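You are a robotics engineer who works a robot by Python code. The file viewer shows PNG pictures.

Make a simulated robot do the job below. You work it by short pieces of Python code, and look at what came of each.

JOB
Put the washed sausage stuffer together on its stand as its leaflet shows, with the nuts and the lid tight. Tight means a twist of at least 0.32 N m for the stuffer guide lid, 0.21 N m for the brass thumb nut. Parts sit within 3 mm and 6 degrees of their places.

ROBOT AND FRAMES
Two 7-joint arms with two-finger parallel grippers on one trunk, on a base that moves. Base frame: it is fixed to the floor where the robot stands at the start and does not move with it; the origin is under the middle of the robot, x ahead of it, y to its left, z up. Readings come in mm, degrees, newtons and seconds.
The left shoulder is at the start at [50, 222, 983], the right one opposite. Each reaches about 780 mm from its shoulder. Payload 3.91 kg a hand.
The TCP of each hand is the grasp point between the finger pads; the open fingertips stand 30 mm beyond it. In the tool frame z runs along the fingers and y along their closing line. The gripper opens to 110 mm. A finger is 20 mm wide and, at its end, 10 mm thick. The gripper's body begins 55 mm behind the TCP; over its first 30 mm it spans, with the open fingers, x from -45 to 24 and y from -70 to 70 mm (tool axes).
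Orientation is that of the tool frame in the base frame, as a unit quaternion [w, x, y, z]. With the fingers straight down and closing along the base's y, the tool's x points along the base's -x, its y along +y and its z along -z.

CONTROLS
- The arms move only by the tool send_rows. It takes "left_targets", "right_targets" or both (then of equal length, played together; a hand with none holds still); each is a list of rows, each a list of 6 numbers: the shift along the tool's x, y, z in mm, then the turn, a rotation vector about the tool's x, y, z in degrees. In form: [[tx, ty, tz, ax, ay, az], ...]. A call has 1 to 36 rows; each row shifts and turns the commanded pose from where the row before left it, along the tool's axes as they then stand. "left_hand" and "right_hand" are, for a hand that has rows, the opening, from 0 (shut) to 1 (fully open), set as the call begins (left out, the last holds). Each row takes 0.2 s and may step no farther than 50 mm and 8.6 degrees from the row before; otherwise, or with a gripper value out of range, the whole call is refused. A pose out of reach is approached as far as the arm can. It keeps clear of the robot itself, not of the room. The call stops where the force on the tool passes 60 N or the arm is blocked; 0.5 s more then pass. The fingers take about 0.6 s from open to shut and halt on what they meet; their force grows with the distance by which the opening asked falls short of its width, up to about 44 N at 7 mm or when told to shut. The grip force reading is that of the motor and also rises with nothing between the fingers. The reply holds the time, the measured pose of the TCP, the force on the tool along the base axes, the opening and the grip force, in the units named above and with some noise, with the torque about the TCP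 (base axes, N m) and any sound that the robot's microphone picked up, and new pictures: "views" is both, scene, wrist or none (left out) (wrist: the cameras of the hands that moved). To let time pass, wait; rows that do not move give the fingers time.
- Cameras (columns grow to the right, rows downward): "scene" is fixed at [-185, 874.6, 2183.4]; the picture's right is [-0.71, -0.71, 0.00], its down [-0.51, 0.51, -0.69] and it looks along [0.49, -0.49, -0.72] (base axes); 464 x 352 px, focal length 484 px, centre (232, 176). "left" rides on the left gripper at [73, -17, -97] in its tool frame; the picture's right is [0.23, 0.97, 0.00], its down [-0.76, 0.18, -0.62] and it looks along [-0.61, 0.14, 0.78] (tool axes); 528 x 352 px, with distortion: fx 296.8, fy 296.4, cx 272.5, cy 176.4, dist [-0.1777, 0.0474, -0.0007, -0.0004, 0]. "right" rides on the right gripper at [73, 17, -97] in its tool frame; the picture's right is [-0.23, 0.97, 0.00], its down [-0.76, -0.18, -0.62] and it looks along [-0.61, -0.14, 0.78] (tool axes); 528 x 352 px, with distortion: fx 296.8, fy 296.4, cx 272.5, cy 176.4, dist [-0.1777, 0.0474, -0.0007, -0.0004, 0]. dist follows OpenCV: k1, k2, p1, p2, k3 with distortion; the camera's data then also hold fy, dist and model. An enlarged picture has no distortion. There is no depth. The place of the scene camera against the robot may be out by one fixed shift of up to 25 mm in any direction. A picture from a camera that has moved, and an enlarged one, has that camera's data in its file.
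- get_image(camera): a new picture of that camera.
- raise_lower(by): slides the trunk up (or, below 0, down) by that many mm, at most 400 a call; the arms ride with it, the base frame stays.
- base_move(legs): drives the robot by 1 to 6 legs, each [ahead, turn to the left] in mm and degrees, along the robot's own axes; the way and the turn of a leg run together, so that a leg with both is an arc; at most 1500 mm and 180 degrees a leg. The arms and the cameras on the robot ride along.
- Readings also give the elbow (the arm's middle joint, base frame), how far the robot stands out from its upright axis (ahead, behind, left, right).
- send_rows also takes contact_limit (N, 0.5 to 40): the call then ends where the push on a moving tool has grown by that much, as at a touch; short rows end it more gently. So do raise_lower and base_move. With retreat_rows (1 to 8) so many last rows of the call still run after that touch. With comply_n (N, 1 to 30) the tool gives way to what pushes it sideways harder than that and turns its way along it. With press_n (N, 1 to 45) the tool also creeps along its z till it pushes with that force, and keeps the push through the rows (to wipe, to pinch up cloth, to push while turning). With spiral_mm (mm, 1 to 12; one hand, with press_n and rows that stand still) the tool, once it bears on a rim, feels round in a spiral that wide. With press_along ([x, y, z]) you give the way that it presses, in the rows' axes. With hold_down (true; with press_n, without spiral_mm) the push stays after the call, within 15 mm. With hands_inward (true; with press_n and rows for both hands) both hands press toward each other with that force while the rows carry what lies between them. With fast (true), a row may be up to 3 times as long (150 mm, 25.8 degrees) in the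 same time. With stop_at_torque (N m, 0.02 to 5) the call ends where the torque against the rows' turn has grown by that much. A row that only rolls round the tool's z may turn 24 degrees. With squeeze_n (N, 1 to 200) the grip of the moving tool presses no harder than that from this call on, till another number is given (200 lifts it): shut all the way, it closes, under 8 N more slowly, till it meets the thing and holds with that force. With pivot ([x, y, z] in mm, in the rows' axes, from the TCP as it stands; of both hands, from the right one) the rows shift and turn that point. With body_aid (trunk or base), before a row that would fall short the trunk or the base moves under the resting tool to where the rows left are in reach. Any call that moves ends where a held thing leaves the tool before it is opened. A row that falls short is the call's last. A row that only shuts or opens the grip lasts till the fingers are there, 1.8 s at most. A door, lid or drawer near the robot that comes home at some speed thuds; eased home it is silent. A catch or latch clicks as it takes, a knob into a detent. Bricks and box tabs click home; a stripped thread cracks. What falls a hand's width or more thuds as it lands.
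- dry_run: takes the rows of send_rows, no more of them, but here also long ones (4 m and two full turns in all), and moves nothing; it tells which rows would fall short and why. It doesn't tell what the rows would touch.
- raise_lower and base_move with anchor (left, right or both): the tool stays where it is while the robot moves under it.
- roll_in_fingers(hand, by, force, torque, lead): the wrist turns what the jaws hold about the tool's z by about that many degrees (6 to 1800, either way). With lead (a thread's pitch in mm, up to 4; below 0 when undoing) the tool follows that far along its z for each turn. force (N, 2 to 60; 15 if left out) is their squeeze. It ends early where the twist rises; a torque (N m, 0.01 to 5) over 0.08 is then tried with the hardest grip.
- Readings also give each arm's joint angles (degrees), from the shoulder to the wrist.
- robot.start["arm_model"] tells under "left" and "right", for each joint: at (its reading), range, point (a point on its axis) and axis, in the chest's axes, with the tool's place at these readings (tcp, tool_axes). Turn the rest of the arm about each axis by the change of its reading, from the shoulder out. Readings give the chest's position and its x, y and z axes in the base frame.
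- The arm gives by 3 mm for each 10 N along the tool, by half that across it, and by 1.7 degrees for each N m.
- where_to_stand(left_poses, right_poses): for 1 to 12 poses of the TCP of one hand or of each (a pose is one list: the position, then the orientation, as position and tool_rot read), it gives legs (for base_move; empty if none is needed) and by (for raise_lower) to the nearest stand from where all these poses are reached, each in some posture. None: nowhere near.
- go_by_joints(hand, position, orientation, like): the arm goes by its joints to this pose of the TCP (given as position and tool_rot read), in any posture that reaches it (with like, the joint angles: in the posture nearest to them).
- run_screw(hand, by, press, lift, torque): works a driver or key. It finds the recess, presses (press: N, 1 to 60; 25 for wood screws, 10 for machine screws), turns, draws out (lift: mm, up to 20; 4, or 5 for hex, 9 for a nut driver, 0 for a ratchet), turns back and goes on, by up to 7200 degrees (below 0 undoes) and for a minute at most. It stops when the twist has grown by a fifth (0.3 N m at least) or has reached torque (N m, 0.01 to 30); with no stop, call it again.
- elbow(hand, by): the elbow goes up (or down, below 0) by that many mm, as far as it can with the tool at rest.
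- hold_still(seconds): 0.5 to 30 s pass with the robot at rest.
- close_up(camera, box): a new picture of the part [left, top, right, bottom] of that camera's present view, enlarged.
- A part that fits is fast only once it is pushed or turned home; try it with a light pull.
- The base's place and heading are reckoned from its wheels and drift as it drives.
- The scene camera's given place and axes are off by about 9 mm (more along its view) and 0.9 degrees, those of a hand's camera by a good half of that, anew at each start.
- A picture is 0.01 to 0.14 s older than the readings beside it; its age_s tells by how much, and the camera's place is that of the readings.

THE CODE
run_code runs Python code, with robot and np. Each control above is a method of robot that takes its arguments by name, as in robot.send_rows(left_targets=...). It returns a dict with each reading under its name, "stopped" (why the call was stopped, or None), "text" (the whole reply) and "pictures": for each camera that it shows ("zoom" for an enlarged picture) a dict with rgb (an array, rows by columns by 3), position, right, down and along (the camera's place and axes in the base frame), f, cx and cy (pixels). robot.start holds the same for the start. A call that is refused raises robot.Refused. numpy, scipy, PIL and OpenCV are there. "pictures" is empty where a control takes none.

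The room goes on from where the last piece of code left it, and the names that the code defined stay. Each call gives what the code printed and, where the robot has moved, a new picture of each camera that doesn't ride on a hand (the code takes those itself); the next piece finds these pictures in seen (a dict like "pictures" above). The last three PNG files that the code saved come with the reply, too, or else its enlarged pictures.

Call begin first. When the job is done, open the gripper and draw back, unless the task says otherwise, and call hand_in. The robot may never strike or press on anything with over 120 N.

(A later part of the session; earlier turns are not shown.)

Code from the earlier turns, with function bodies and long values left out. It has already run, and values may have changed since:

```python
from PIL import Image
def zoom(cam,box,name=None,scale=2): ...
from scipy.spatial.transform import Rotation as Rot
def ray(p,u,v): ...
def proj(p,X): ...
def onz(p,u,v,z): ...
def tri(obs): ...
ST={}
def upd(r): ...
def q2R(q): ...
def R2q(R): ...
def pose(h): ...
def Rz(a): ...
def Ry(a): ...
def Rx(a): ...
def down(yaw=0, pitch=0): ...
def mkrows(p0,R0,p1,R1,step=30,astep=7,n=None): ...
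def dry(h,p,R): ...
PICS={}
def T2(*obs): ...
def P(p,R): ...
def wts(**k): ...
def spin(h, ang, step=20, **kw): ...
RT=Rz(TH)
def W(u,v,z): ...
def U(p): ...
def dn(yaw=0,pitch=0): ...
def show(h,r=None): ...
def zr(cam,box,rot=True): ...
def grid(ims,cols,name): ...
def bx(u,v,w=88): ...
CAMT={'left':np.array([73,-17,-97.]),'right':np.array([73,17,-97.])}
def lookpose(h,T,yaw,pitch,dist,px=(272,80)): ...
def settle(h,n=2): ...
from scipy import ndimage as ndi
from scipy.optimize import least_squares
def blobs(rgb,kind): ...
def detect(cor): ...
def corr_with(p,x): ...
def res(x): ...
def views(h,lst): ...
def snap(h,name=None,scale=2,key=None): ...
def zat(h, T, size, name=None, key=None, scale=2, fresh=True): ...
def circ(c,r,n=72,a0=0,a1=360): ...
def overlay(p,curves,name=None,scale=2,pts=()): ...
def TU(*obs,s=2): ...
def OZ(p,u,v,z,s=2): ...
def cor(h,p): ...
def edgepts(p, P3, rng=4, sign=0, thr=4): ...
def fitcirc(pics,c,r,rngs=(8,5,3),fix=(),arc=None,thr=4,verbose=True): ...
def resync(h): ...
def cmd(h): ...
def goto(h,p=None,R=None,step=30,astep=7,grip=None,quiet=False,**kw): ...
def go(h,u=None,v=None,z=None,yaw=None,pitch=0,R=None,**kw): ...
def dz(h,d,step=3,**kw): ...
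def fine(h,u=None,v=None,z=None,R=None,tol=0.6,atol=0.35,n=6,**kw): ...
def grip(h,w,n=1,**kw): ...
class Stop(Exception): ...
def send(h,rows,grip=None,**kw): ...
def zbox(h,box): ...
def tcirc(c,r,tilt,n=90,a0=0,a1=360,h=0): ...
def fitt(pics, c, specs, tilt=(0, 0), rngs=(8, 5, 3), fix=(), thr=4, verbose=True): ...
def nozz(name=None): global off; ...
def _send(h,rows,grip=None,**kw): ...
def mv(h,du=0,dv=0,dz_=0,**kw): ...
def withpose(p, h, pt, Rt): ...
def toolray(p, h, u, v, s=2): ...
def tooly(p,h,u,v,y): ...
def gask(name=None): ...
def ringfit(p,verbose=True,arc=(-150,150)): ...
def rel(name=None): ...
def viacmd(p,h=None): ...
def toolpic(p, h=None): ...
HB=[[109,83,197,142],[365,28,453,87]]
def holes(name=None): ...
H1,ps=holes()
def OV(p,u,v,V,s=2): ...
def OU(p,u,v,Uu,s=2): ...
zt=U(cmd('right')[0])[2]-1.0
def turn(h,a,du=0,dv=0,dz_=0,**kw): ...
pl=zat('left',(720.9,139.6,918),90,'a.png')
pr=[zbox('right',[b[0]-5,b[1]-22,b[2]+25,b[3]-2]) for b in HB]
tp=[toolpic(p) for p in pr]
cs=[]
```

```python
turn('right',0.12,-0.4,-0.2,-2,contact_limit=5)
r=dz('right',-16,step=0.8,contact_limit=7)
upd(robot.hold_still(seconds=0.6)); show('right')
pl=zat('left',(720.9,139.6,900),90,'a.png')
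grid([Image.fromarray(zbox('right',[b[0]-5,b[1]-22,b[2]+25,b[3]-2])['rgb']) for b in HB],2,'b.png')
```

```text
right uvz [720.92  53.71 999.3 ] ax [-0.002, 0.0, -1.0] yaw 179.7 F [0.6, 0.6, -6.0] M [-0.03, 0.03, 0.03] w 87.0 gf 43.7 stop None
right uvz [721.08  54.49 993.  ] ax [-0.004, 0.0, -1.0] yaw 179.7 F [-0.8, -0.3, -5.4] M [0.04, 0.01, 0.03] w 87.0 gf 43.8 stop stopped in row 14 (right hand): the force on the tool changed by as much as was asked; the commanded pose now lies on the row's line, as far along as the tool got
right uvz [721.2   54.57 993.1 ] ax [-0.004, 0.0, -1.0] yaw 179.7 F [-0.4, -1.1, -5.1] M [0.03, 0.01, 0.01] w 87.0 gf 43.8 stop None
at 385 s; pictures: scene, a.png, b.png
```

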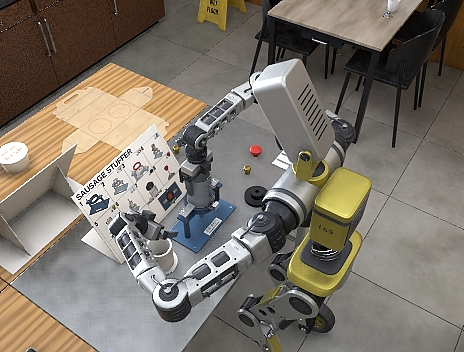

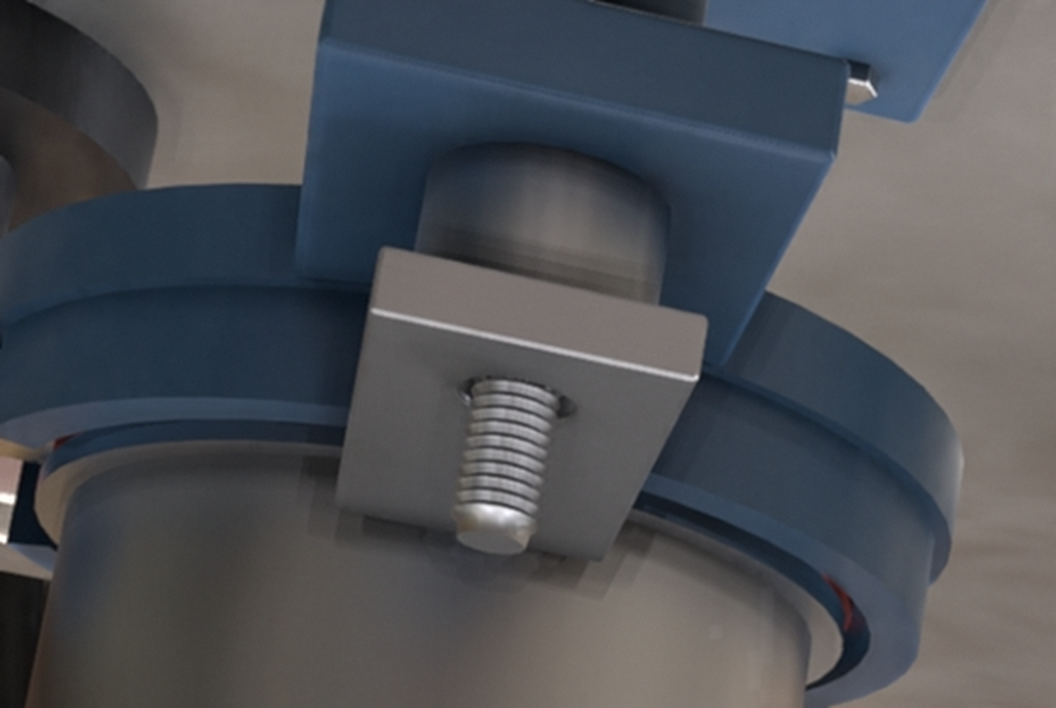

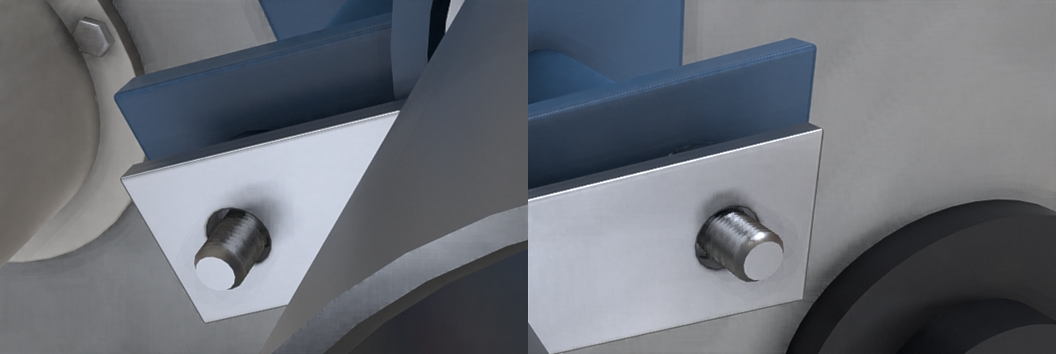

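```python
print('hole',OV(pl,518,400,139.6),'tip',OV(pl,493,538,139.6))
for i in range(5):
    dz('right',-1,step=0.5)
    if ST['right_ft_force'][2]>0.5: break
pl=zat('left',(720.9,139.6,900),90,'a.png')
```

```text
hole [719.73 139.6  903.37] tip [719.62 139.6  916.09]
right uvz [720.63  54.28 993.1 ] ax [-0.002, 0.0, -1.0] yaw 179.7 F [-0.2, -0.7, -3.6] M [0.04, 0.04, -0.01] w 87.0 gf 43.5 stop None
right uvz [720.82  54.24 993.  ] ax [-0.004, 0.0, -1.0] yaw 179.7 F [0.2, -0.5, -3.0] M [0.05, -0.0, 0.01] w 87.0 gf 44.0 stop None
right uvz [720.82  54.24 993.  ] ax [-0.004, 0.0, -1.0] yaw 179.7 F [0.7, -0.9, -0.5] M [-0.03, 0.06, 0.01] w 87.0 gf 43.9 stop None
right uvz [720.82  54.24 993.  ] ax [-0.004, 0.0, -1.0] yaw 179.7 F [0.5, -0.8, 5.0] M [-0.01, 0.1, 0.05] w 87.0 gf 44.0 stop None
at 387 s; pictures: scene, a.png
```

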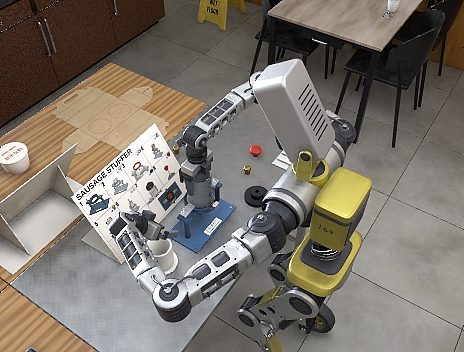

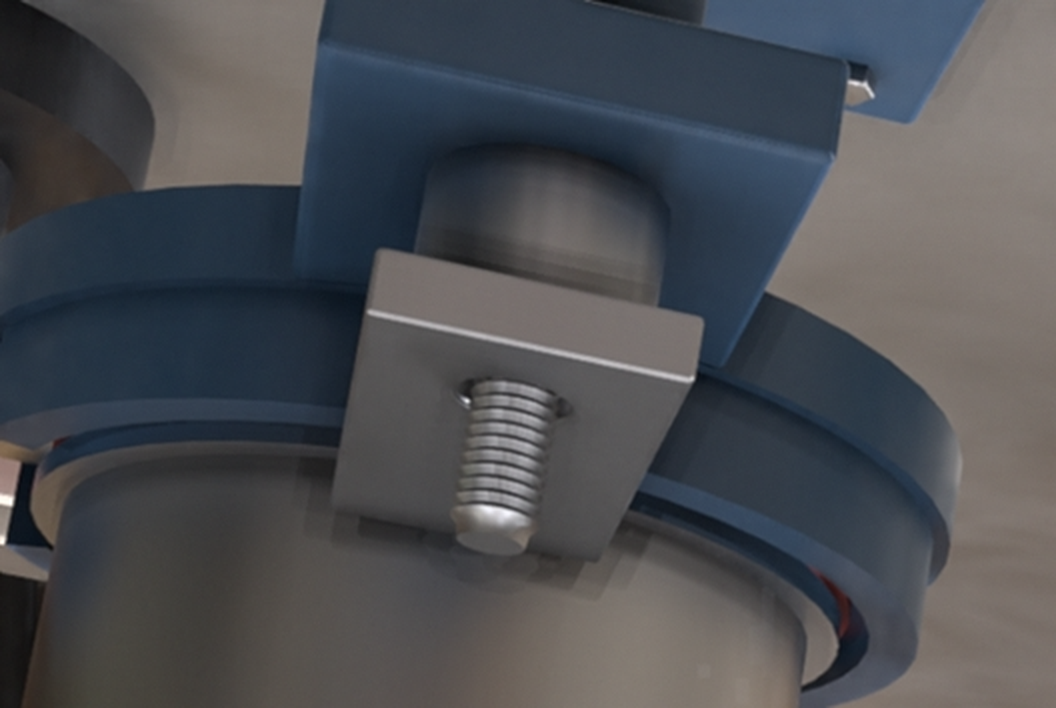

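```python
dz('right',0.8,step=1)
grip('right',106,n=3)
resync('right')
go('right',z=1085,step=10)
go('left',680,330,1060,-90,10)
go('right',720,-150,1085,-180,0,grip=1)
NC=(711,-248,778)
for key,yaw,pitch,dist,n in (('t1',-180,0,240,'a.png'),('t2',-90,0,240,'b.png'),('t3',0,25,260,'c.png')):
    p,R=lookpose('right',NC,yaw,pitch,dist,(272,110)); print(U(p)); assert p[2]>870
    goto('right',p+[0,0,70],R); goto('right',p,R); settle('right')
    zat('right',NC,60,n,key=key)
```

```text
right uvz [720.82  54.24 993.  ] ax [-0.004, 0.0, -1.0] yaw 179.7 F [0.6, -3.6, 2.0] M [0.05, 0.01, 0.02] w 87.0 gf 44.0 stop None
right uvz [720.75  54.36 993.1 ] ax [-0.004, 0.0, -1.0] yaw 179.7 F [0.2, -0.0, 0.2] M [0.02, -0.01, -0.04] w 105.7 gf 0.0 stop None
right uvz [ 721.25   55.28 1082.7 ] ax [-0.004, 0.0, -1.0] yaw 179.7 F [0.4, -0.1, 0.1] M [-0.01, -0.01, 0.0] w 105.7 gf 0.0 stop None
left uvz [ 679.59  328.77 1061.3 ] ax [0.001, -0.177, -0.984] yaw -89.7 F [0.2, -0.4, -0.7] M [-0.02, 0.06, -0.03] w 109.4 gf 0.1 stop None
right uvz [ 720.05 -150.94 1084.5 ] ax [-0.002, 0.002, -1.0] yaw 179.8 F [-1.0, -0.4, 0.4] M [-0.0, -0.01, 0.0] w 109.6 gf 0.1 stop None
[ 740.41 -255.58  896.66]
right uvz [ 739.06 -255.54  962.7 ] ax [-0.004, 0.0, -1.0] yaw 179.7 F [0.7, 0.1, -1.1] M [-0.03, 0.02, 0.02] w 109.6 gf 0.1 stop None
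right uvz [ 740.11 -254.43  894.3 ] ax [-0.004, 0.0, -1.0] yaw 179.7 F [-0.2, -0.1, -0.2] M [0.01, 0.01, -0.01] w 109.6 gf 0.0 stop None
[ 718.58 -218.59  896.66]
right uvz [ 718.42 -220.37  966.1 ] ax [0.007, 0.003, -1.0] yaw -90.0 F [1.2, 0.5, -0.1] M [0.0, -0.03, 0.03] w 109.6 gf 0.0 stop None
right uvz [ 718.16 -218.68  897.  ] ax [0.004, 0.001, -1.0] yaw -90.2 F [-0.6, -0.1, -0.4] M [0.01, 0.01, -0.02] w 109.6 gf 0.0 stop None
[ 618.87 -238.37  885.79]
right uvz [ 646.24 -234.31  938.6 ] ax [0.324, -0.069, -0.944] yaw -23.9 F [-0.6, 0.3, -0.2] M [-0.01, 0.0, 0.03] w 109.6 gf 0.1 stop None
  ! right hand out of reach, approached as far as the arm can: row 11 (row 11: joint 4 at its end (1 is at the shoulder); short by 7.0 mm and 5.0 degrees)
right uvz [ 646.74 -233.39  935.9 ] ax [0.327, -0.071, -0.942] yaw -22.9 F [-0.2, 0.6, -0.4] M [0.02, -0.01, 0.01] w 109.6 gf 0.0 stop None
  ! right hand out of reach, approached as far as the arm can: row 1 (row 1: joint 4 at its end (1 is at the shoulder); short by 13.0 mm and 5.0 degrees)
at 406 s; pictures: scene, a.png, b.png, c.png
```

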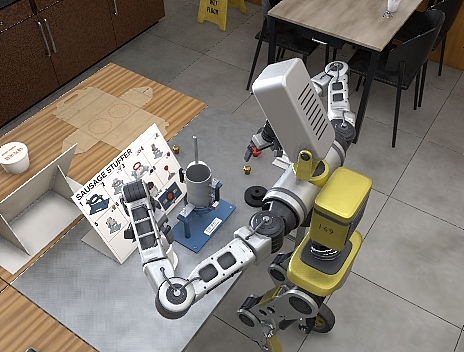

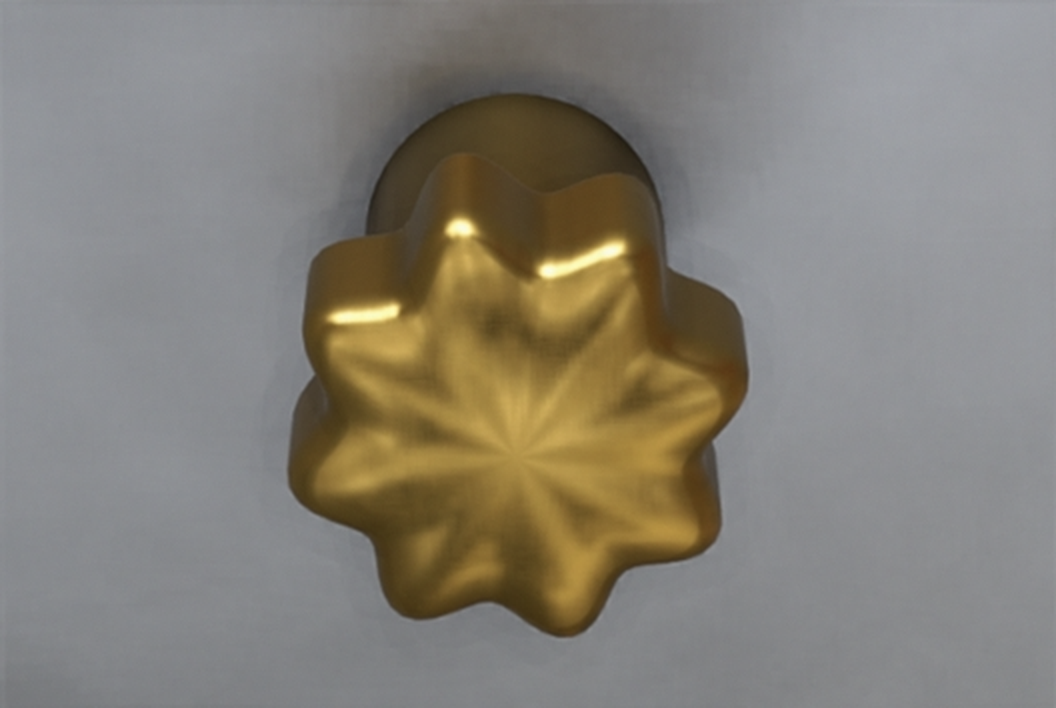

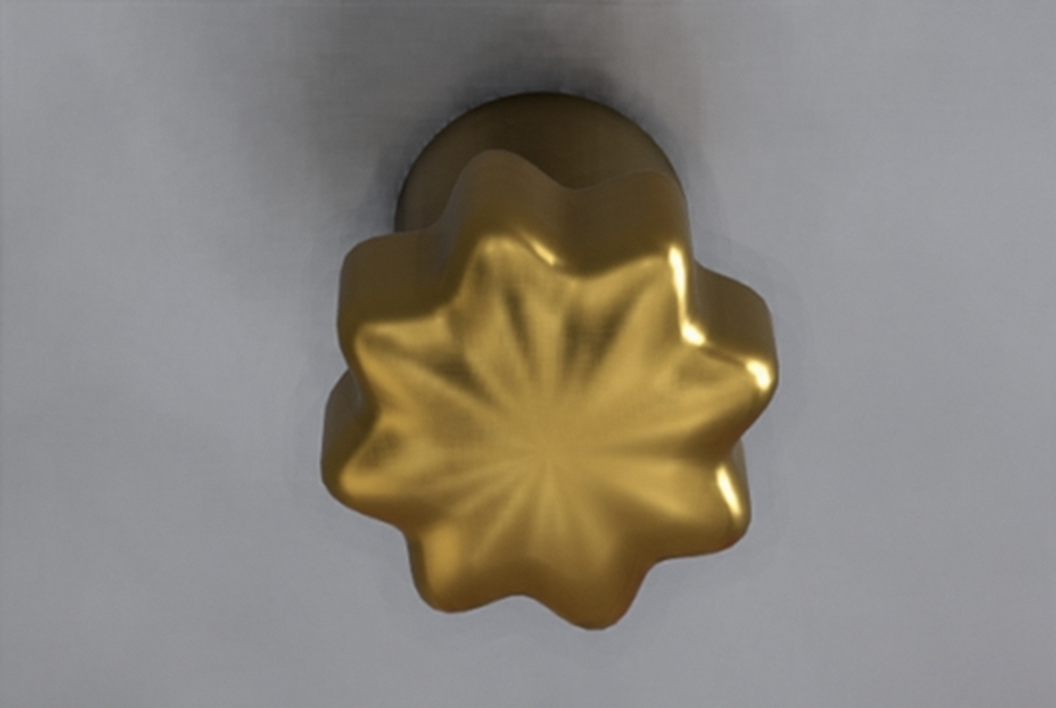

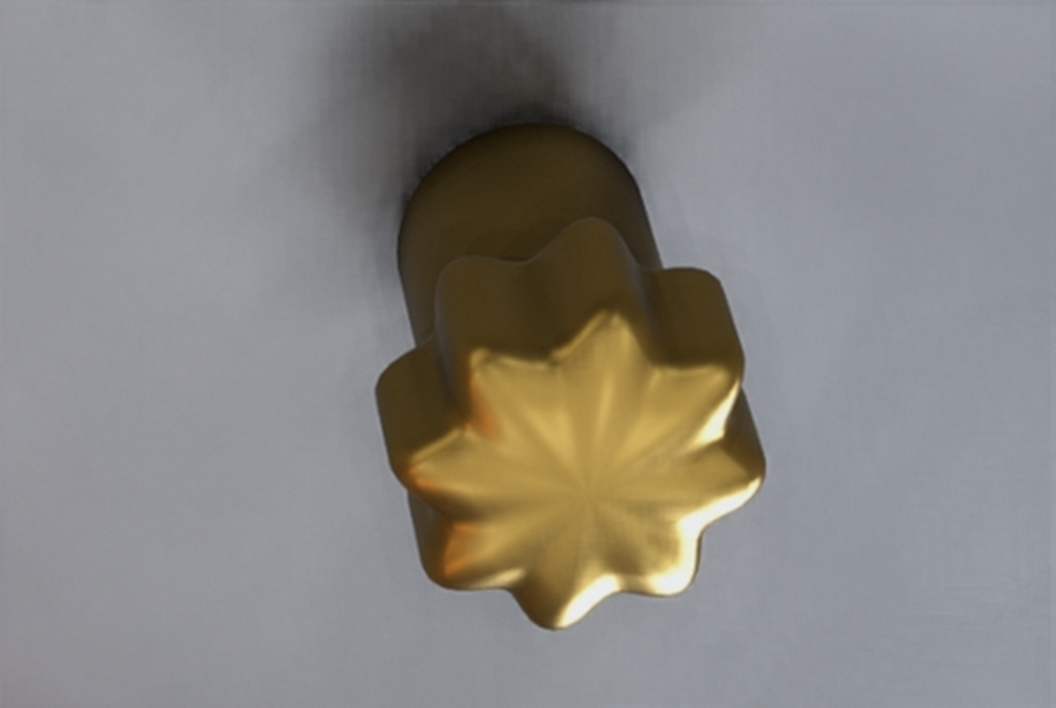

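```python
t1,t2,t3=PICS['t1'],PICS['t2'],PICS['t3']
nc,e=TU((t1,517,457),(t2,548,451),(t3,587,490)); print(nc,e)
def lobes(p,c,pts,z):
    o=[]
    for u,v in pts:
        q=OZ(p,u,v,z)-c; o.append((round(float(np.hypot(q[0],q[1])),1),round(float(np.degrees(np.arctan2(q[1],q[0]))%45),1)))
    return o
print(lobes(t1,OZ(t1,517,457,nc[2]),[(568,636),(414,618),(712,545),(303,497)],nc[2]-1.5))
print(lobes(t2,OZ(t2,548,451,nc[2]),[(598,629),(445,610),(742,535),(334,492)],nc[2]-1.5))
print(lobes(t3,OZ(t3,587,490,nc[2]),[(555,629),(686,589),(763,482),(440,581)],nc[2]-1.5))
# heights along the axis: near lobe's lower edge, shank's foot
for p,(u,v) in((t1,(466,153)),(t2,(497,150)),(t3,(590,218))):
    print([ (z,round(float(np.linalg.norm((OZ(p,u,v,z)-nc)[:2])),1)) for z in (776,778,780,782)])
for p,(u,v) in((t1,(515,94)),(t2,(540,93)),(t3,(525,125))):
    print([ (z,round(float(np.linalg.norm((OZ(p,u,v,z)-nc)[:2])),1)) for z in (757,759,761)])
```

```text
[ 712.22 -246.87  793.03] [0.3, 0.2, 0.4]
[(13.8, 0.1), (13.8, 2.5), (14.2, 2.2), (13.9, 0.8)]
[(13.9, 0.5), (13.8, 2.6), (14.2, 3.4), (14.0, 1.1)]
[(13.9, 1.3), (14.0, 1.9), (14.2, 1.9), (13.9, 0.6)]
[(776, 13.0), (778, 13.8), (780, 14.6), (782, 15.4)]
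[(776, 13.0), (778, 13.8), (780, 14.6), (782, 15.3)]
[(776, 12.0), (778, 13.1), (780, 14.3), (782, 15.5)]
[(757, 9.2), (759, 10.0), (761, 10.8)]
[(757, 9.1), (759, 9.9), (761, 10.6)]
[(757, 8.0), (759, 9.2), (761, 10.4)]
at 406 s; pictures: none, as the robot has not moved
```

```python
go('right',712.2,-246.9,900,-66,0,grip=44/110)
go('right',712.2,-246.9,840,-66,0)
settle('right')
TB=[215,85,335,165]
p=zat('right',(712.2,-246.9,785),70,'a.png'); PICS['tn']=p
print(U(cmd('right')[0]))
```

```text
right uvz [ 712.17 -247.36  900.  ] ax [-0.005, 0.004, -1.0] yaw -66.1 F [0.0, 0.5, 1.2] M [-0.02, -0.03, -0.02] w 44.2 gf 0.0 stop None
right uvz [ 712.77 -245.96  837.8 ] ax [0.0, 0.0, -1.0] yaw -66.1 F [-0.0, -0.6, 0.7] M [-0.02, 0.02, 0.01] w 44.2 gf 0.2 stop None
[ 712.39 -246.59  839.27]
at 410 s; pictures: scene, a.png
```

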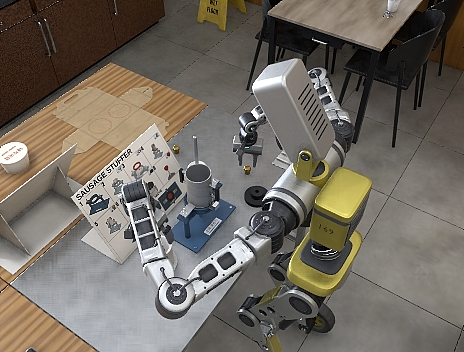

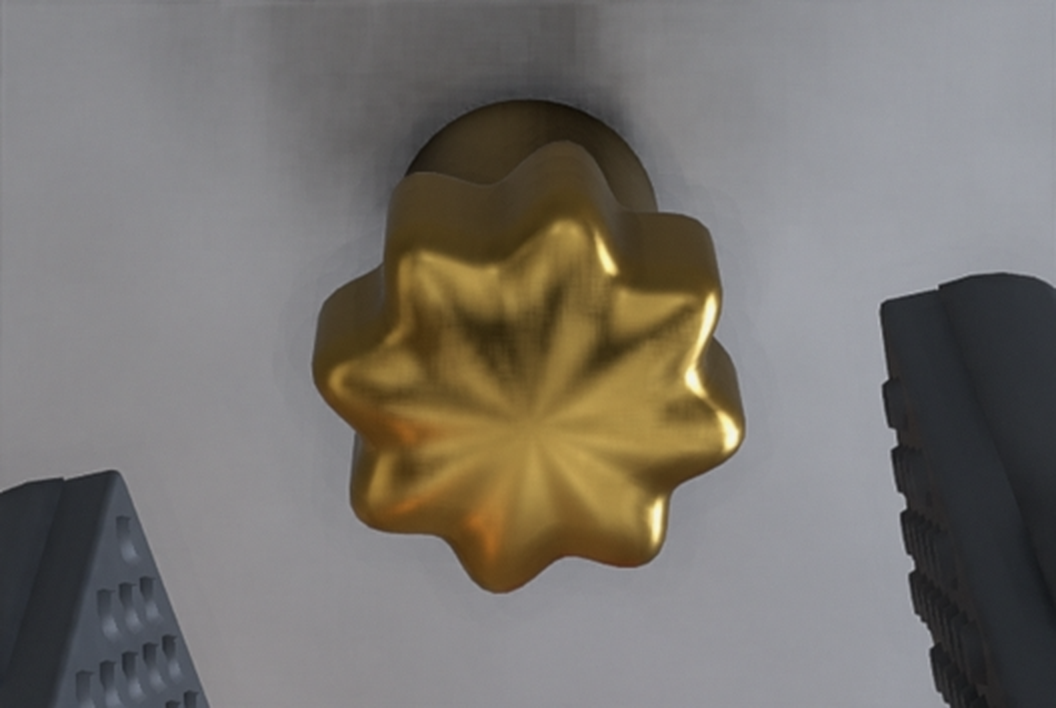

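```python
def fitgen(items,x0,free,rngs=(10,6,3),thr=5,verbose=True):
    # items: list of (picture, function x-> Nx3 curve)
    x=np.array(x0,float)
    for rng in rngs:
        E=[(p,fn,edgepts(p,fn(x),rng,thr=thr)) for p,fn in items]
        def f(y):
            xx=x.copy(); xx[free]=y; o=[]
            for p,fn,e in E:
                if not e: continue
                q=proj(p,fn(xx)@RT.T); idx=[k[0] for k in e]
                o+=list(((q[idx]-np.array([k[1] for k in e]))*np.array([k[2] for k in e])).sum(1))
            return np.array(o)
        s_=least_squares(f,x[free],loss='cauchy',f_scale=1.0); x[free]=s_.x
    if verbose: print('fit',x,'n',len(s_.fun),'med',round(float(np.median(abs(s_.fun))),2))
    return x
def star(x,h,a0,a1,n=70):
    # x: u,v,z(top),tilt a,b, phase, r0, amp
    a=np.radians(np.linspace(a0,a1,n)); r=x[6]+x[7]*np.cos(8*(a-np.radians(x[5])))
    P3=np.stack([r*np.cos(a),r*np.sin(a),np.full(n,float(h))],1)
    return P3@Rot.from_rotvec(np.radians([x[3],x[4],0])).as_matrix().T+x[:3]
def nutitems(p,az,foot=True,w=65):
    it=[(p,lambda x:star(x,-1.0,az-w,az+w)),(p,lambda x:star(x,-14.3,az+180-w,az+180+w))]
    if foot: it.append((p,lambda x:tcirc(x[:3],9.9,x[3:5],30,az+180-45,az+180+45,-34)))
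    return it
def shownut(p,az,x,name,w=65): return overlay(p,[fn(x) for _,fn in nutitems(p,az,w=w)],name)
x=[712.2,-246.9,793,0,0,1.5,12.8,1.2]
for p,az in ((t1,-180),(t2,-90)):
    c=OZ(p,*{id(t1):(517,457),id(t2):(548,451)}[id(p)],793)
    xx=fitgen(nutitems(p,az),[c[0],c[1],793,0,0,1.5,12.8,1.2],[0,1,2,5,6,7])
pc=viacmd(PICS['tn']); c=OZ(pc,531,424,793); print(c)
xn=fitgen(nutitems(pc,-66),[c[0],c[1],793,0,0,1.5,xx[6],xx[7]],[0,1,2,5,6,7])
shownut(pc,-66,xn,'a.png')
```

```text
fit [ 711.74 -246.87  791.26    0.      0.      2.18   12.69    1.4 ] n 103 med 0.38
fit [ 711.97 -246.96  792.25    0.      0.      2.     12.69    1.4 ] n 125 med 0.42
[ 713.26 -247.72  793.  ]
fit [ 713.27 -248.11  792.05    0.      0.      1.12   12.6     1.42] n 143 med 0.49
at 410 s; pictures: a.png
```

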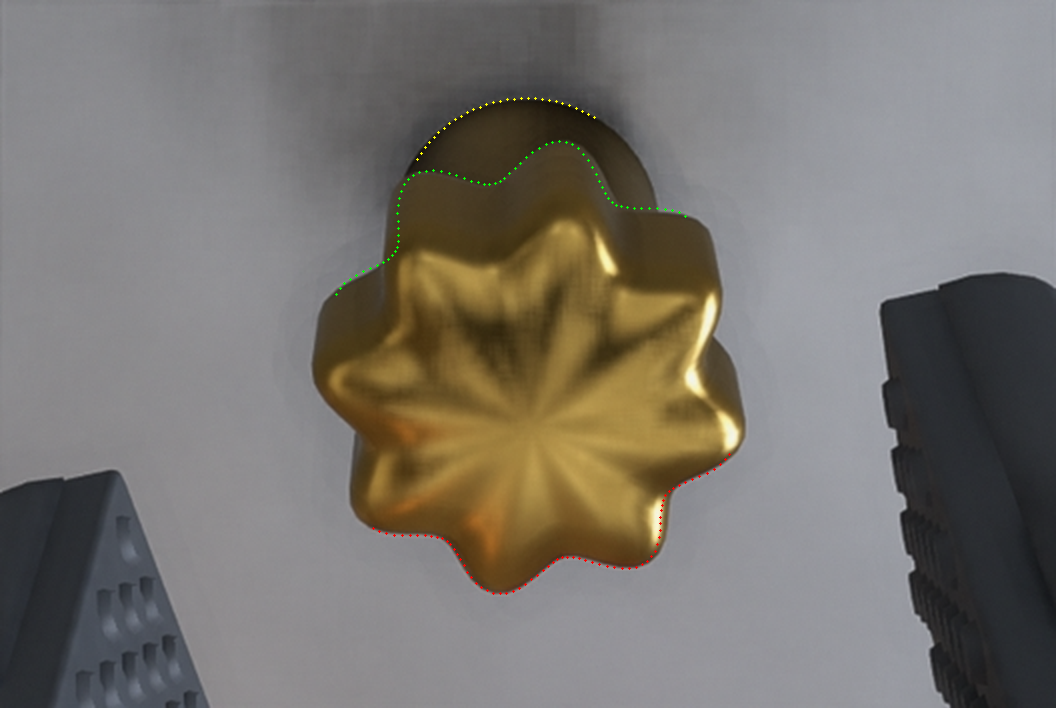

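```python
go('right',712.6,-247.3,834)
def nutin(h,z,guess=(0,0),ph=None,box=None,name=None,free=(0,1,5),foot=True,w=65):
    p=toolpic(zbox(h,box))
    # coarse: search start offsets
    best=None
    a=p['rgb'].astype(float); m=ndi.binary_opening((a[...,0]-a[...,2])/(a[...,0]+a[...,2]+20)>0.17,iterations=2); lab,n=ndi.label(m)
    m=lab==(np.argmax(np.bincount(lab.ravel())[1:])+1); yy,xx=np.nonzero(m)
    # the far tip of the head fixes u; the middle of the width fixes v
    c=OZ(p,(xx.min()+xx.max())/2,yy.max(),z-1,s=1); c0=np.array([c[0]-13.3,OZ(p,(xx.min()+xx.max())/2,yy.max()-0.42*(xx.max()-xx.min()),z-3,s=1)[1]])
    res_=[]
    for ph_ in ([ph] if ph is not None else [0,15,30]):
        it=nutitems(p,0,foot,w)
        x=fitgen(it,[c0[0],c0[1],z,0,0,ph_,12.67,1.41],list(free),rngs=(14,8,4),verbose=False)
        sc=sum(len(edgepts(p,fn(x),2,thr=5)) for _,fn in it); res_.append((sc,x))
    sc,x=max(res_,key=lambda t:t[0]); print('nut in hand',x[:6],'score',sc)
    if name: overlay(p,[fn(x) for _,fn in nutitems(p,0,foot,w)],name)
    return x,p
NBX=[226,92,314,151]
q=proj(toolpic(snap('right')),W(0,0,-50))[0]; NBX=[q[0]-52,q[1]-35,q[0]+52,q[1]+34.3]; print(NBX)
SP=[]
for i,a in enumerate((0,90,90,-90,-90,-60)):
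    if a: spin('right',a,step=18)
    settle('right')
    yaw=-66-sum((0,90,90,-90,-90,-60)[:i+1])
    x,p=nutin('right',792.3-834,ph=(1.7-yaw)%45,box=NBX,name='a.png'); SP.append((yaw,x[0],x[1]))
A=[];b=[]
for yaw,a_,b_ in SP:
    Rr=Rz(-yaw)[:2,:2]; A.append(np.hstack([np.eye(2),Rr])); b+= [a_,b_]
sol,*_=np.linalg.lstsq(np.vstack(A),b,rcond=None); print('bias',sol[:2],'nut offset',sol[2:],'res',np.vstack(A)@sol-b)
show('right')
```

```text
right uvz [ 713.48 -245.49  832.7 ] ax [-0.002, 0.001, -1.0] yaw -66.1 F [0.2, -0.6, 0.5] M [-0.01, 0.0, -0.01] w 44.2 gf 0.1 stop None
[np.float64(222.59572253250434), np.float64(73.57423759845706), np.float64(326.59572253250434), np.float64(142.87423759845706)]
nut in hand [  0.71  -0.22 -41.7    0.     0.    21.33] score 103
nut in hand [ -0.72  -0.55 -41.7    0.     0.    21.72] score 75
nut in hand [ -0.87  -0.53 -41.7    0.     0.    21.95] score 76
nut in hand [ -1.18   0.57 -41.7    0.     0.    22.08] score 78
nut in hand [ -0.35   1.03 -41.7    0.     0.    21.63] score 80
nut in hand [ -0.34   0.74 -41.7    0.     0.     6.96] score 71
bias [-0.41  0.02] nut offset [0.5  0.03] res [-0.95  0.71 -0.17  0.75  0.28  0.09  0.3  -0.38  0.11 -0.54  0.42 -0.63]
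right uvz [ 711.83 -247.5   835.3 ] ax [0.002, -0.0, -1.0] yaw -5.8 F [-0.5, -0.5, -0.1] M [0.0, 0.0, -0.01] w 44.2 gf 0.1 stop None
at 421 s; pictures: scene, a.png
```

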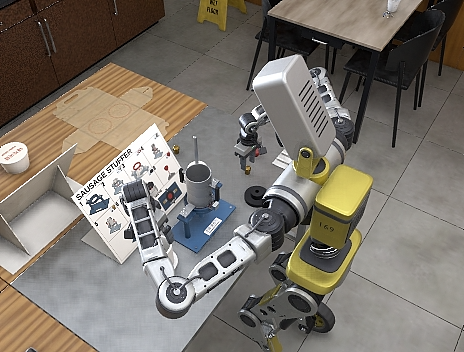

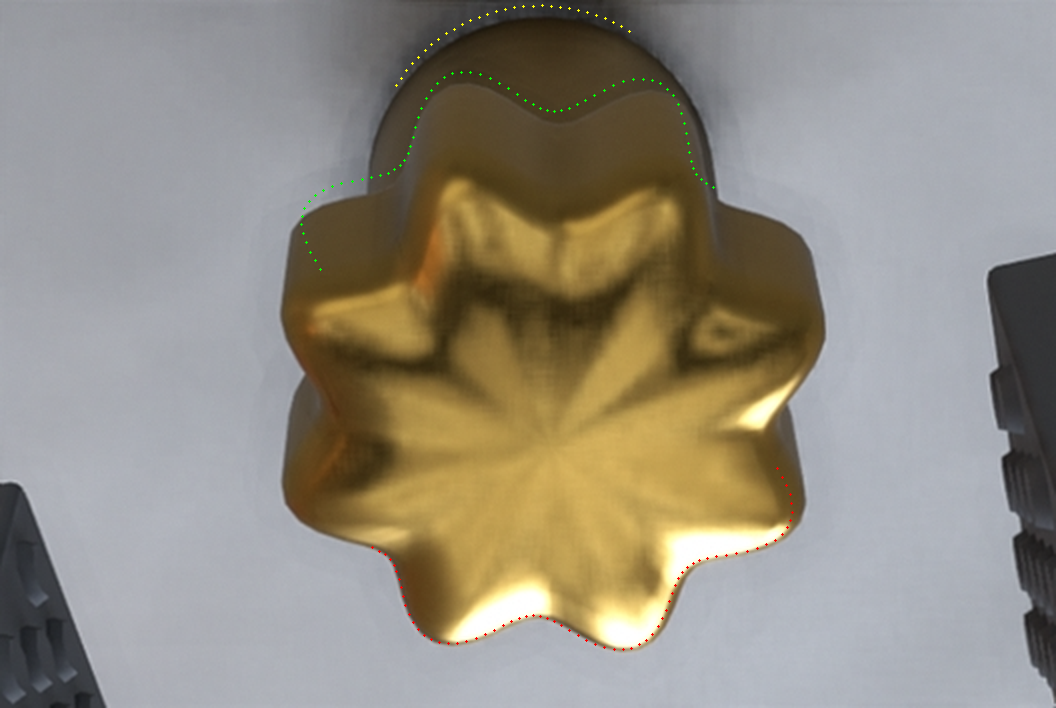

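```python
def nutitems(p,az,foot=True,w=60):
    it=[(p,lambda x:star(x,-1.0,az-w,az+w)),(p,lambda x:star(x,-13.3,az+180-w,az+180+w))]
    if foot: it.append((p,lambda x:tcirc(x[:3],9.9,x[3:5],30,az+180-45,az+180+45,-33)))
    return it
spin('right',60,step=15)
go('right',712.9,-247.3,808,-66,step=4,contact_limit=4)
q=proj(toolpic(snap('right')),W(0,0,-24))[0]; NBX=[q[0]-66,q[1]-44,q[0]+66,q[1]+44]
x,p=nutin('right',-15.5,ph=22.5,box=NBX,name='a.png')
```

```text
right uvz [ 710.66 -246.74  807.8 ] ax [-0.003, -0.0, -1.0] yaw -65.7 F [-0.9, -0.0, 0.1] M [0.01, 0.04, 0.0] w 44.2 gf 0.0 stop None
nut in hand [ -0.46   0.3  -15.5    0.     0.    22.4 ] score 99
at 424 s; pictures: scene, a.png
```

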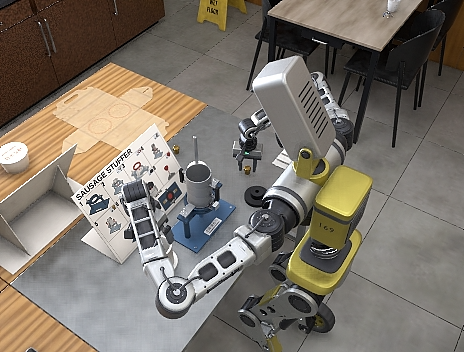

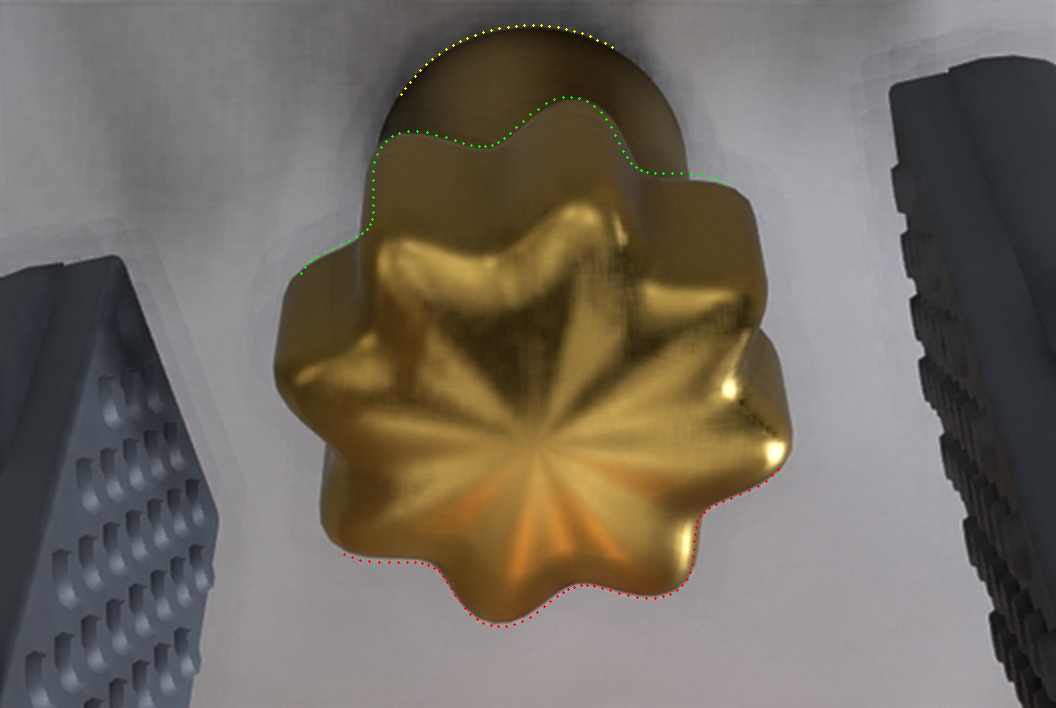

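```python
grip('right',0,n=4,squeeze_n=200)
dz('right',10,step=2)
x,p=nutin('right',-15.5,ph=22.5,box=NBX,name='a.png',free=(0,1,5))
go('right',712,-230,1000,step=12)
x,p=nutin('right',-15.5,ph=22.5,box=NBX,name='b.png',free=(0,1,5))
SR=np.array([719.8,-32.4,916]); SL=np.array([720.9,139.6,916])
for yaw,pitch,dist in ((-30,25,290),(-30,20,280),(-35,25,300)):
    p,R=lookpose('left',SR,yaw,pitch,dist,(272,185)); print(U(p),U(p-190*R[:,2]),U(p+R@CAMT['left'])); dry('left',p,R)
```

```text
right uvz [ 712.02 -246.11  808.6 ] ax [-0.003, -0.0, -1.0] yaw -65.7 F [0.1, 0.2, 0.4] M [-0.02, -0.03, 0.01] w 26.1 gf 43.6 stop None
right uvz [ 712.26 -247.38  817.2 ] ax [-0.003, -0.0, -1.0] yaw -65.7 F [-0.1, -0.3, -0.7] M [-0.0, -0.01, 0.03] w 26.1 gf 43.8 stop None
nut in hand [ -1.1    0.39 -15.5    0.     0.    21.86] score 75
right uvz [ 711.35 -230.23 1000.9 ] ax [-0.003, -0.0, -1.0] yaw -65.7 F [0.4, -0.5, -1.0] M [0.01, -0.01, 0.02] w 26.1 gf 44.5 stop None
nut in hand [ -0.72   0.18 -15.5    0.     0.    23.81] score 82
[575.95  21.59 983.  ] [ 506.41   61.74 1155.19] [ 474.65   60.44 1040.06]
left hand would fall short: row 3, 4 (row 3: joint 4 at its end (1 is at the shoulder); short by 53.0 mm and 10.0 degrees; the last pose is in reach with the trunk moved by -50.0 mm; with body_aid the robot looks for a place from which the rows are in reach)
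[589.61  15.38 990.91] [ 533.33   47.87 1169.45] [ 492.97   51.55 1057.09]
every row is in reach
[573.06  37.85 987.27] [ 507.28   83.9  1159.47] [ 475.53   85.38 1044.33]
left hand would fall short: row 3, 4 (row 3: joint 4 at its end (1 is at the shoulder); short by 51.0 mm and 9.0 degrees; the last pose is in reach with the trunk moved by -100.0 mm; with body_aid the robot looks for a place from which the rows are in reach)
at 430 s; pictures: scene, a.png, b.png
```

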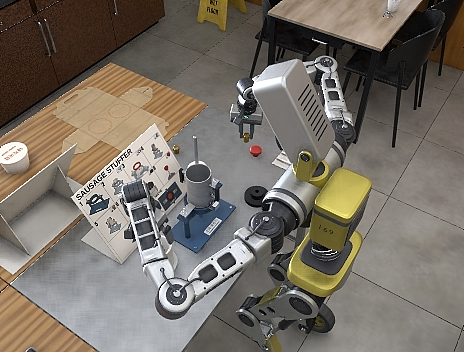

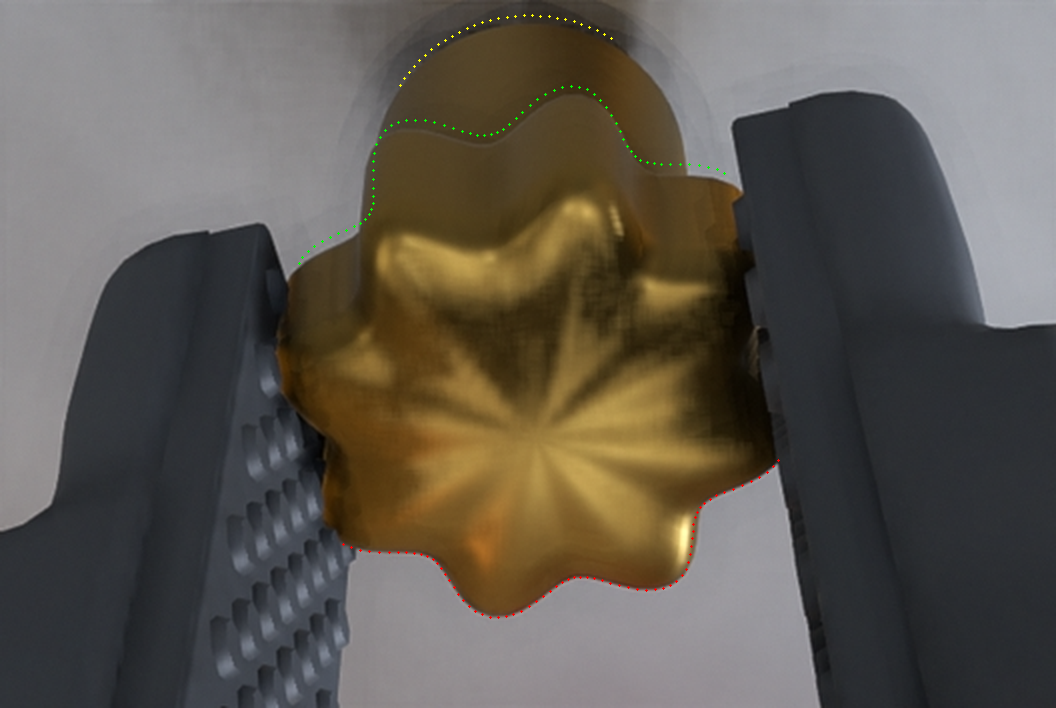

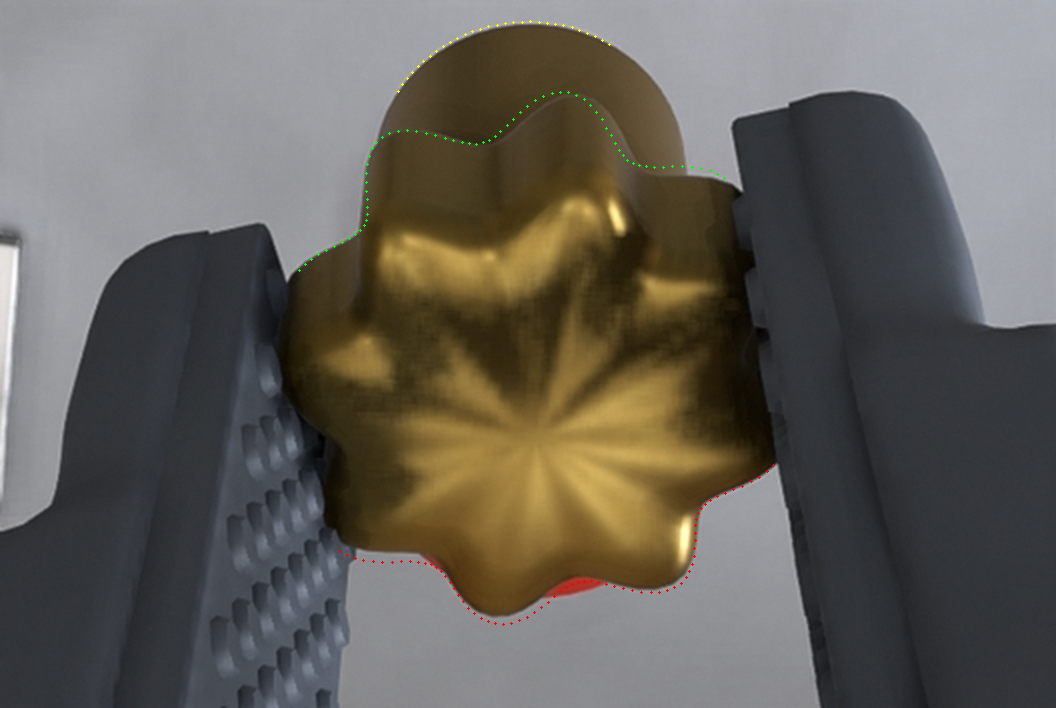

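```python
go('left',590,260,1070,-40,10)
go('left',585,60,1050,-30,15)
go('left',586,15,975,-30,20); settle('left')
go('right',719.8,-80,1010,-62,0,step=15)
go('right',719.8,-32.4,1005,-62,0,step=10,contact_limit=5)
go('right',719.8,-32.4,974,step=3,contact_limit=3); settle('right')
snap('left','a.png')
pl=zat('left',(719.8,-32.4,922),70,'b.png')
snap('right','c.png')
```

```text
left uvz [ 591.19  260.61 1070.8 ] ax [0.133, -0.109, -0.985] yaw -39.9 F [-1.3, -0.7, 0.5] M [0.01, 0.03, -0.01] w 109.4 gf 0.0 stop None
left uvz [ 591.57  201.79 1063.4 ] ax [0.154, -0.114, -0.982] yaw -37.0 F [1.1, 0.6, 0.4] M [-0.01, 0.02, 0.0] w 109.4 gf 0.0 stop None
  ! left hand out of reach, approached as far as the arm can: row 3 (row 3: joint 4 at its end (1 is at the shoulder); short by 29.0 mm and 2.0 degrees)
left uvz [ 593.25  185.4  1055.7 ] ax [0.163, -0.127, -0.978] yaw -36.4 F [-1.3, 1.2, -1.1] M [-0.04, 0.03, -0.02] w 109.4 gf 0.1 stop None
  ! left hand out of reach, approached as far as the arm can: row 1 (row 1: joint 4 at its end (1 is at the shoulder); short by 10.0 mm and 1.0 degrees)
right uvz [ 717.84  -79.37 1010.7 ] ax [0.002, 0.003, -1.0] yaw -62.1 F [-0.3, 0.1, -0.9] M [-0.02, 0.02, -0.03] w 26.1 gf 43.9 stop None
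right uvz [ 719.    -33.23 1005.4 ] ax [0.004, 0.005, -1.0] yaw -62.1 F [0.3, 1.2, -1.7] M [0.01, -0.0, 0.0] w 26.1 gf 44.1 stop None
right uvz [719.63 -32.14 974.8 ] ax [-0.004, -0.002, -1.0] yaw -62.0 F [0.2, -0.5, -0.7] M [0.0, 0.01, -0.03] w 26.1 gf 44.0 stop None
at 442 s; pictures: scene, a.png, b.png, c.png
```

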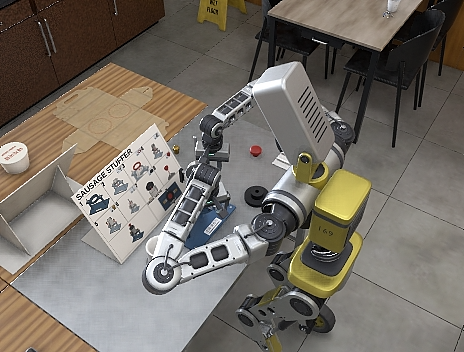

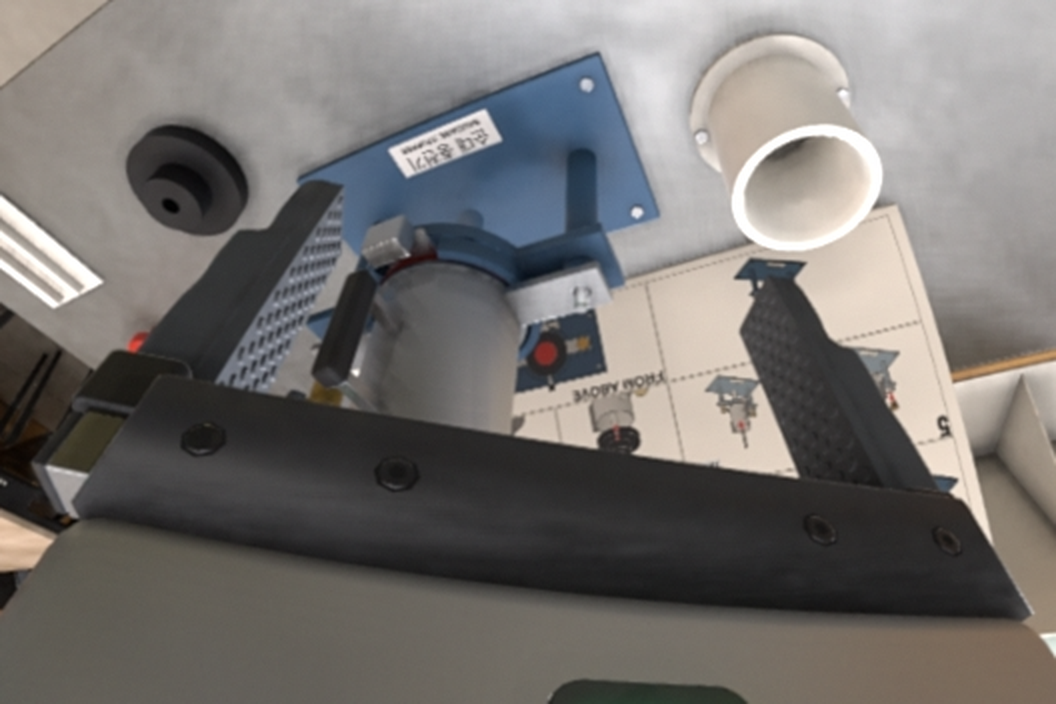

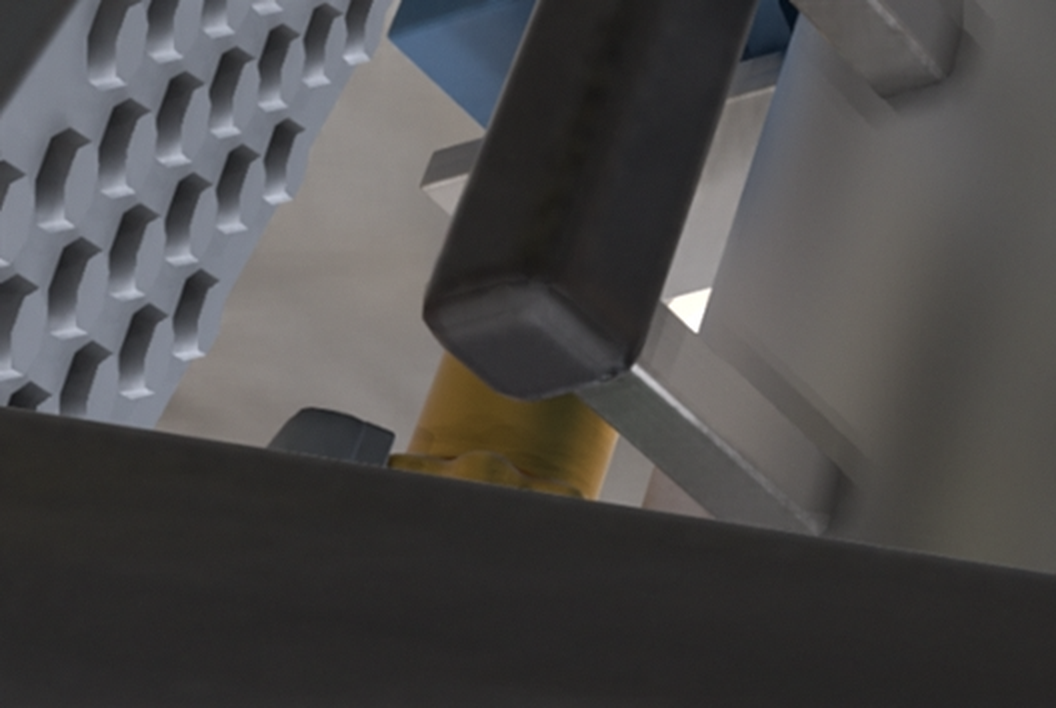

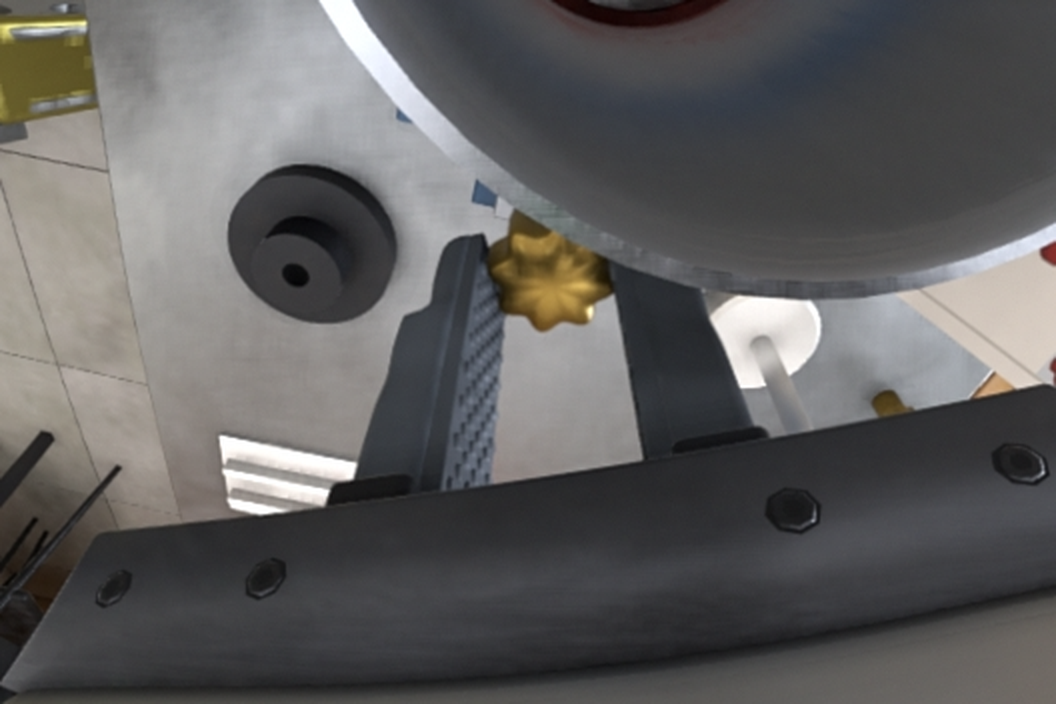

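```python
go('right',z=1005,step=8); go('right',730,-120,1010,step=15)
go('left',610,170,1075,-10,0)
go('left',580,50,1075,-10,0)
dry('left',W(572,-10,960),dn(-10,15))
go('left',572,-10,960,-10,15,step=15)
dry('left',W(585,-15,915),dn(-10,33))
```

```text
right uvz [ 718.99  -31.8  1004.5 ] ax [-0.004, 0.001, -1.0] yaw -62.0 F [-1.3, -0.0, -0.4] M [0.01, 0.03, 0.02] w 26.1 gf 43.6 stop None
right uvz [ 730.02 -119.82 1010.1 ] ax [-0.004, 0.001, -1.0] yaw -62.0 F [0.3, -0.5, -1.6] M [-0.01, 0.01, 0.01] w 26.1 gf 43.8 stop None
left uvz [ 607.84  169.17 1076.1 ] ax [0.0, 0.012, -1.0] yaw -9.9 F [0.4, -0.4, 0.6] M [0.0, 0.01, 0.0] w 109.4 gf 0.2 stop None
left uvz [ 578.46   49.55 1077.1 ] ax [0.0, 0.002, -1.0] yaw -9.9 F [0.2, 0.6, 0.6] M [-0.04, -0.03, -0.02] w 109.4 gf 0.2 stop None
every row is in reach
left uvz [572.35 -10.98 958.  ] ax [0.256, -0.047, -0.966] yaw -10.0 F [1.3, -0.8, -0.5] M [-0.03, -0.03, 0.04] w 109.4 gf 0.0 stop None
every row is in reach
at 450 s; pictures: scene
```

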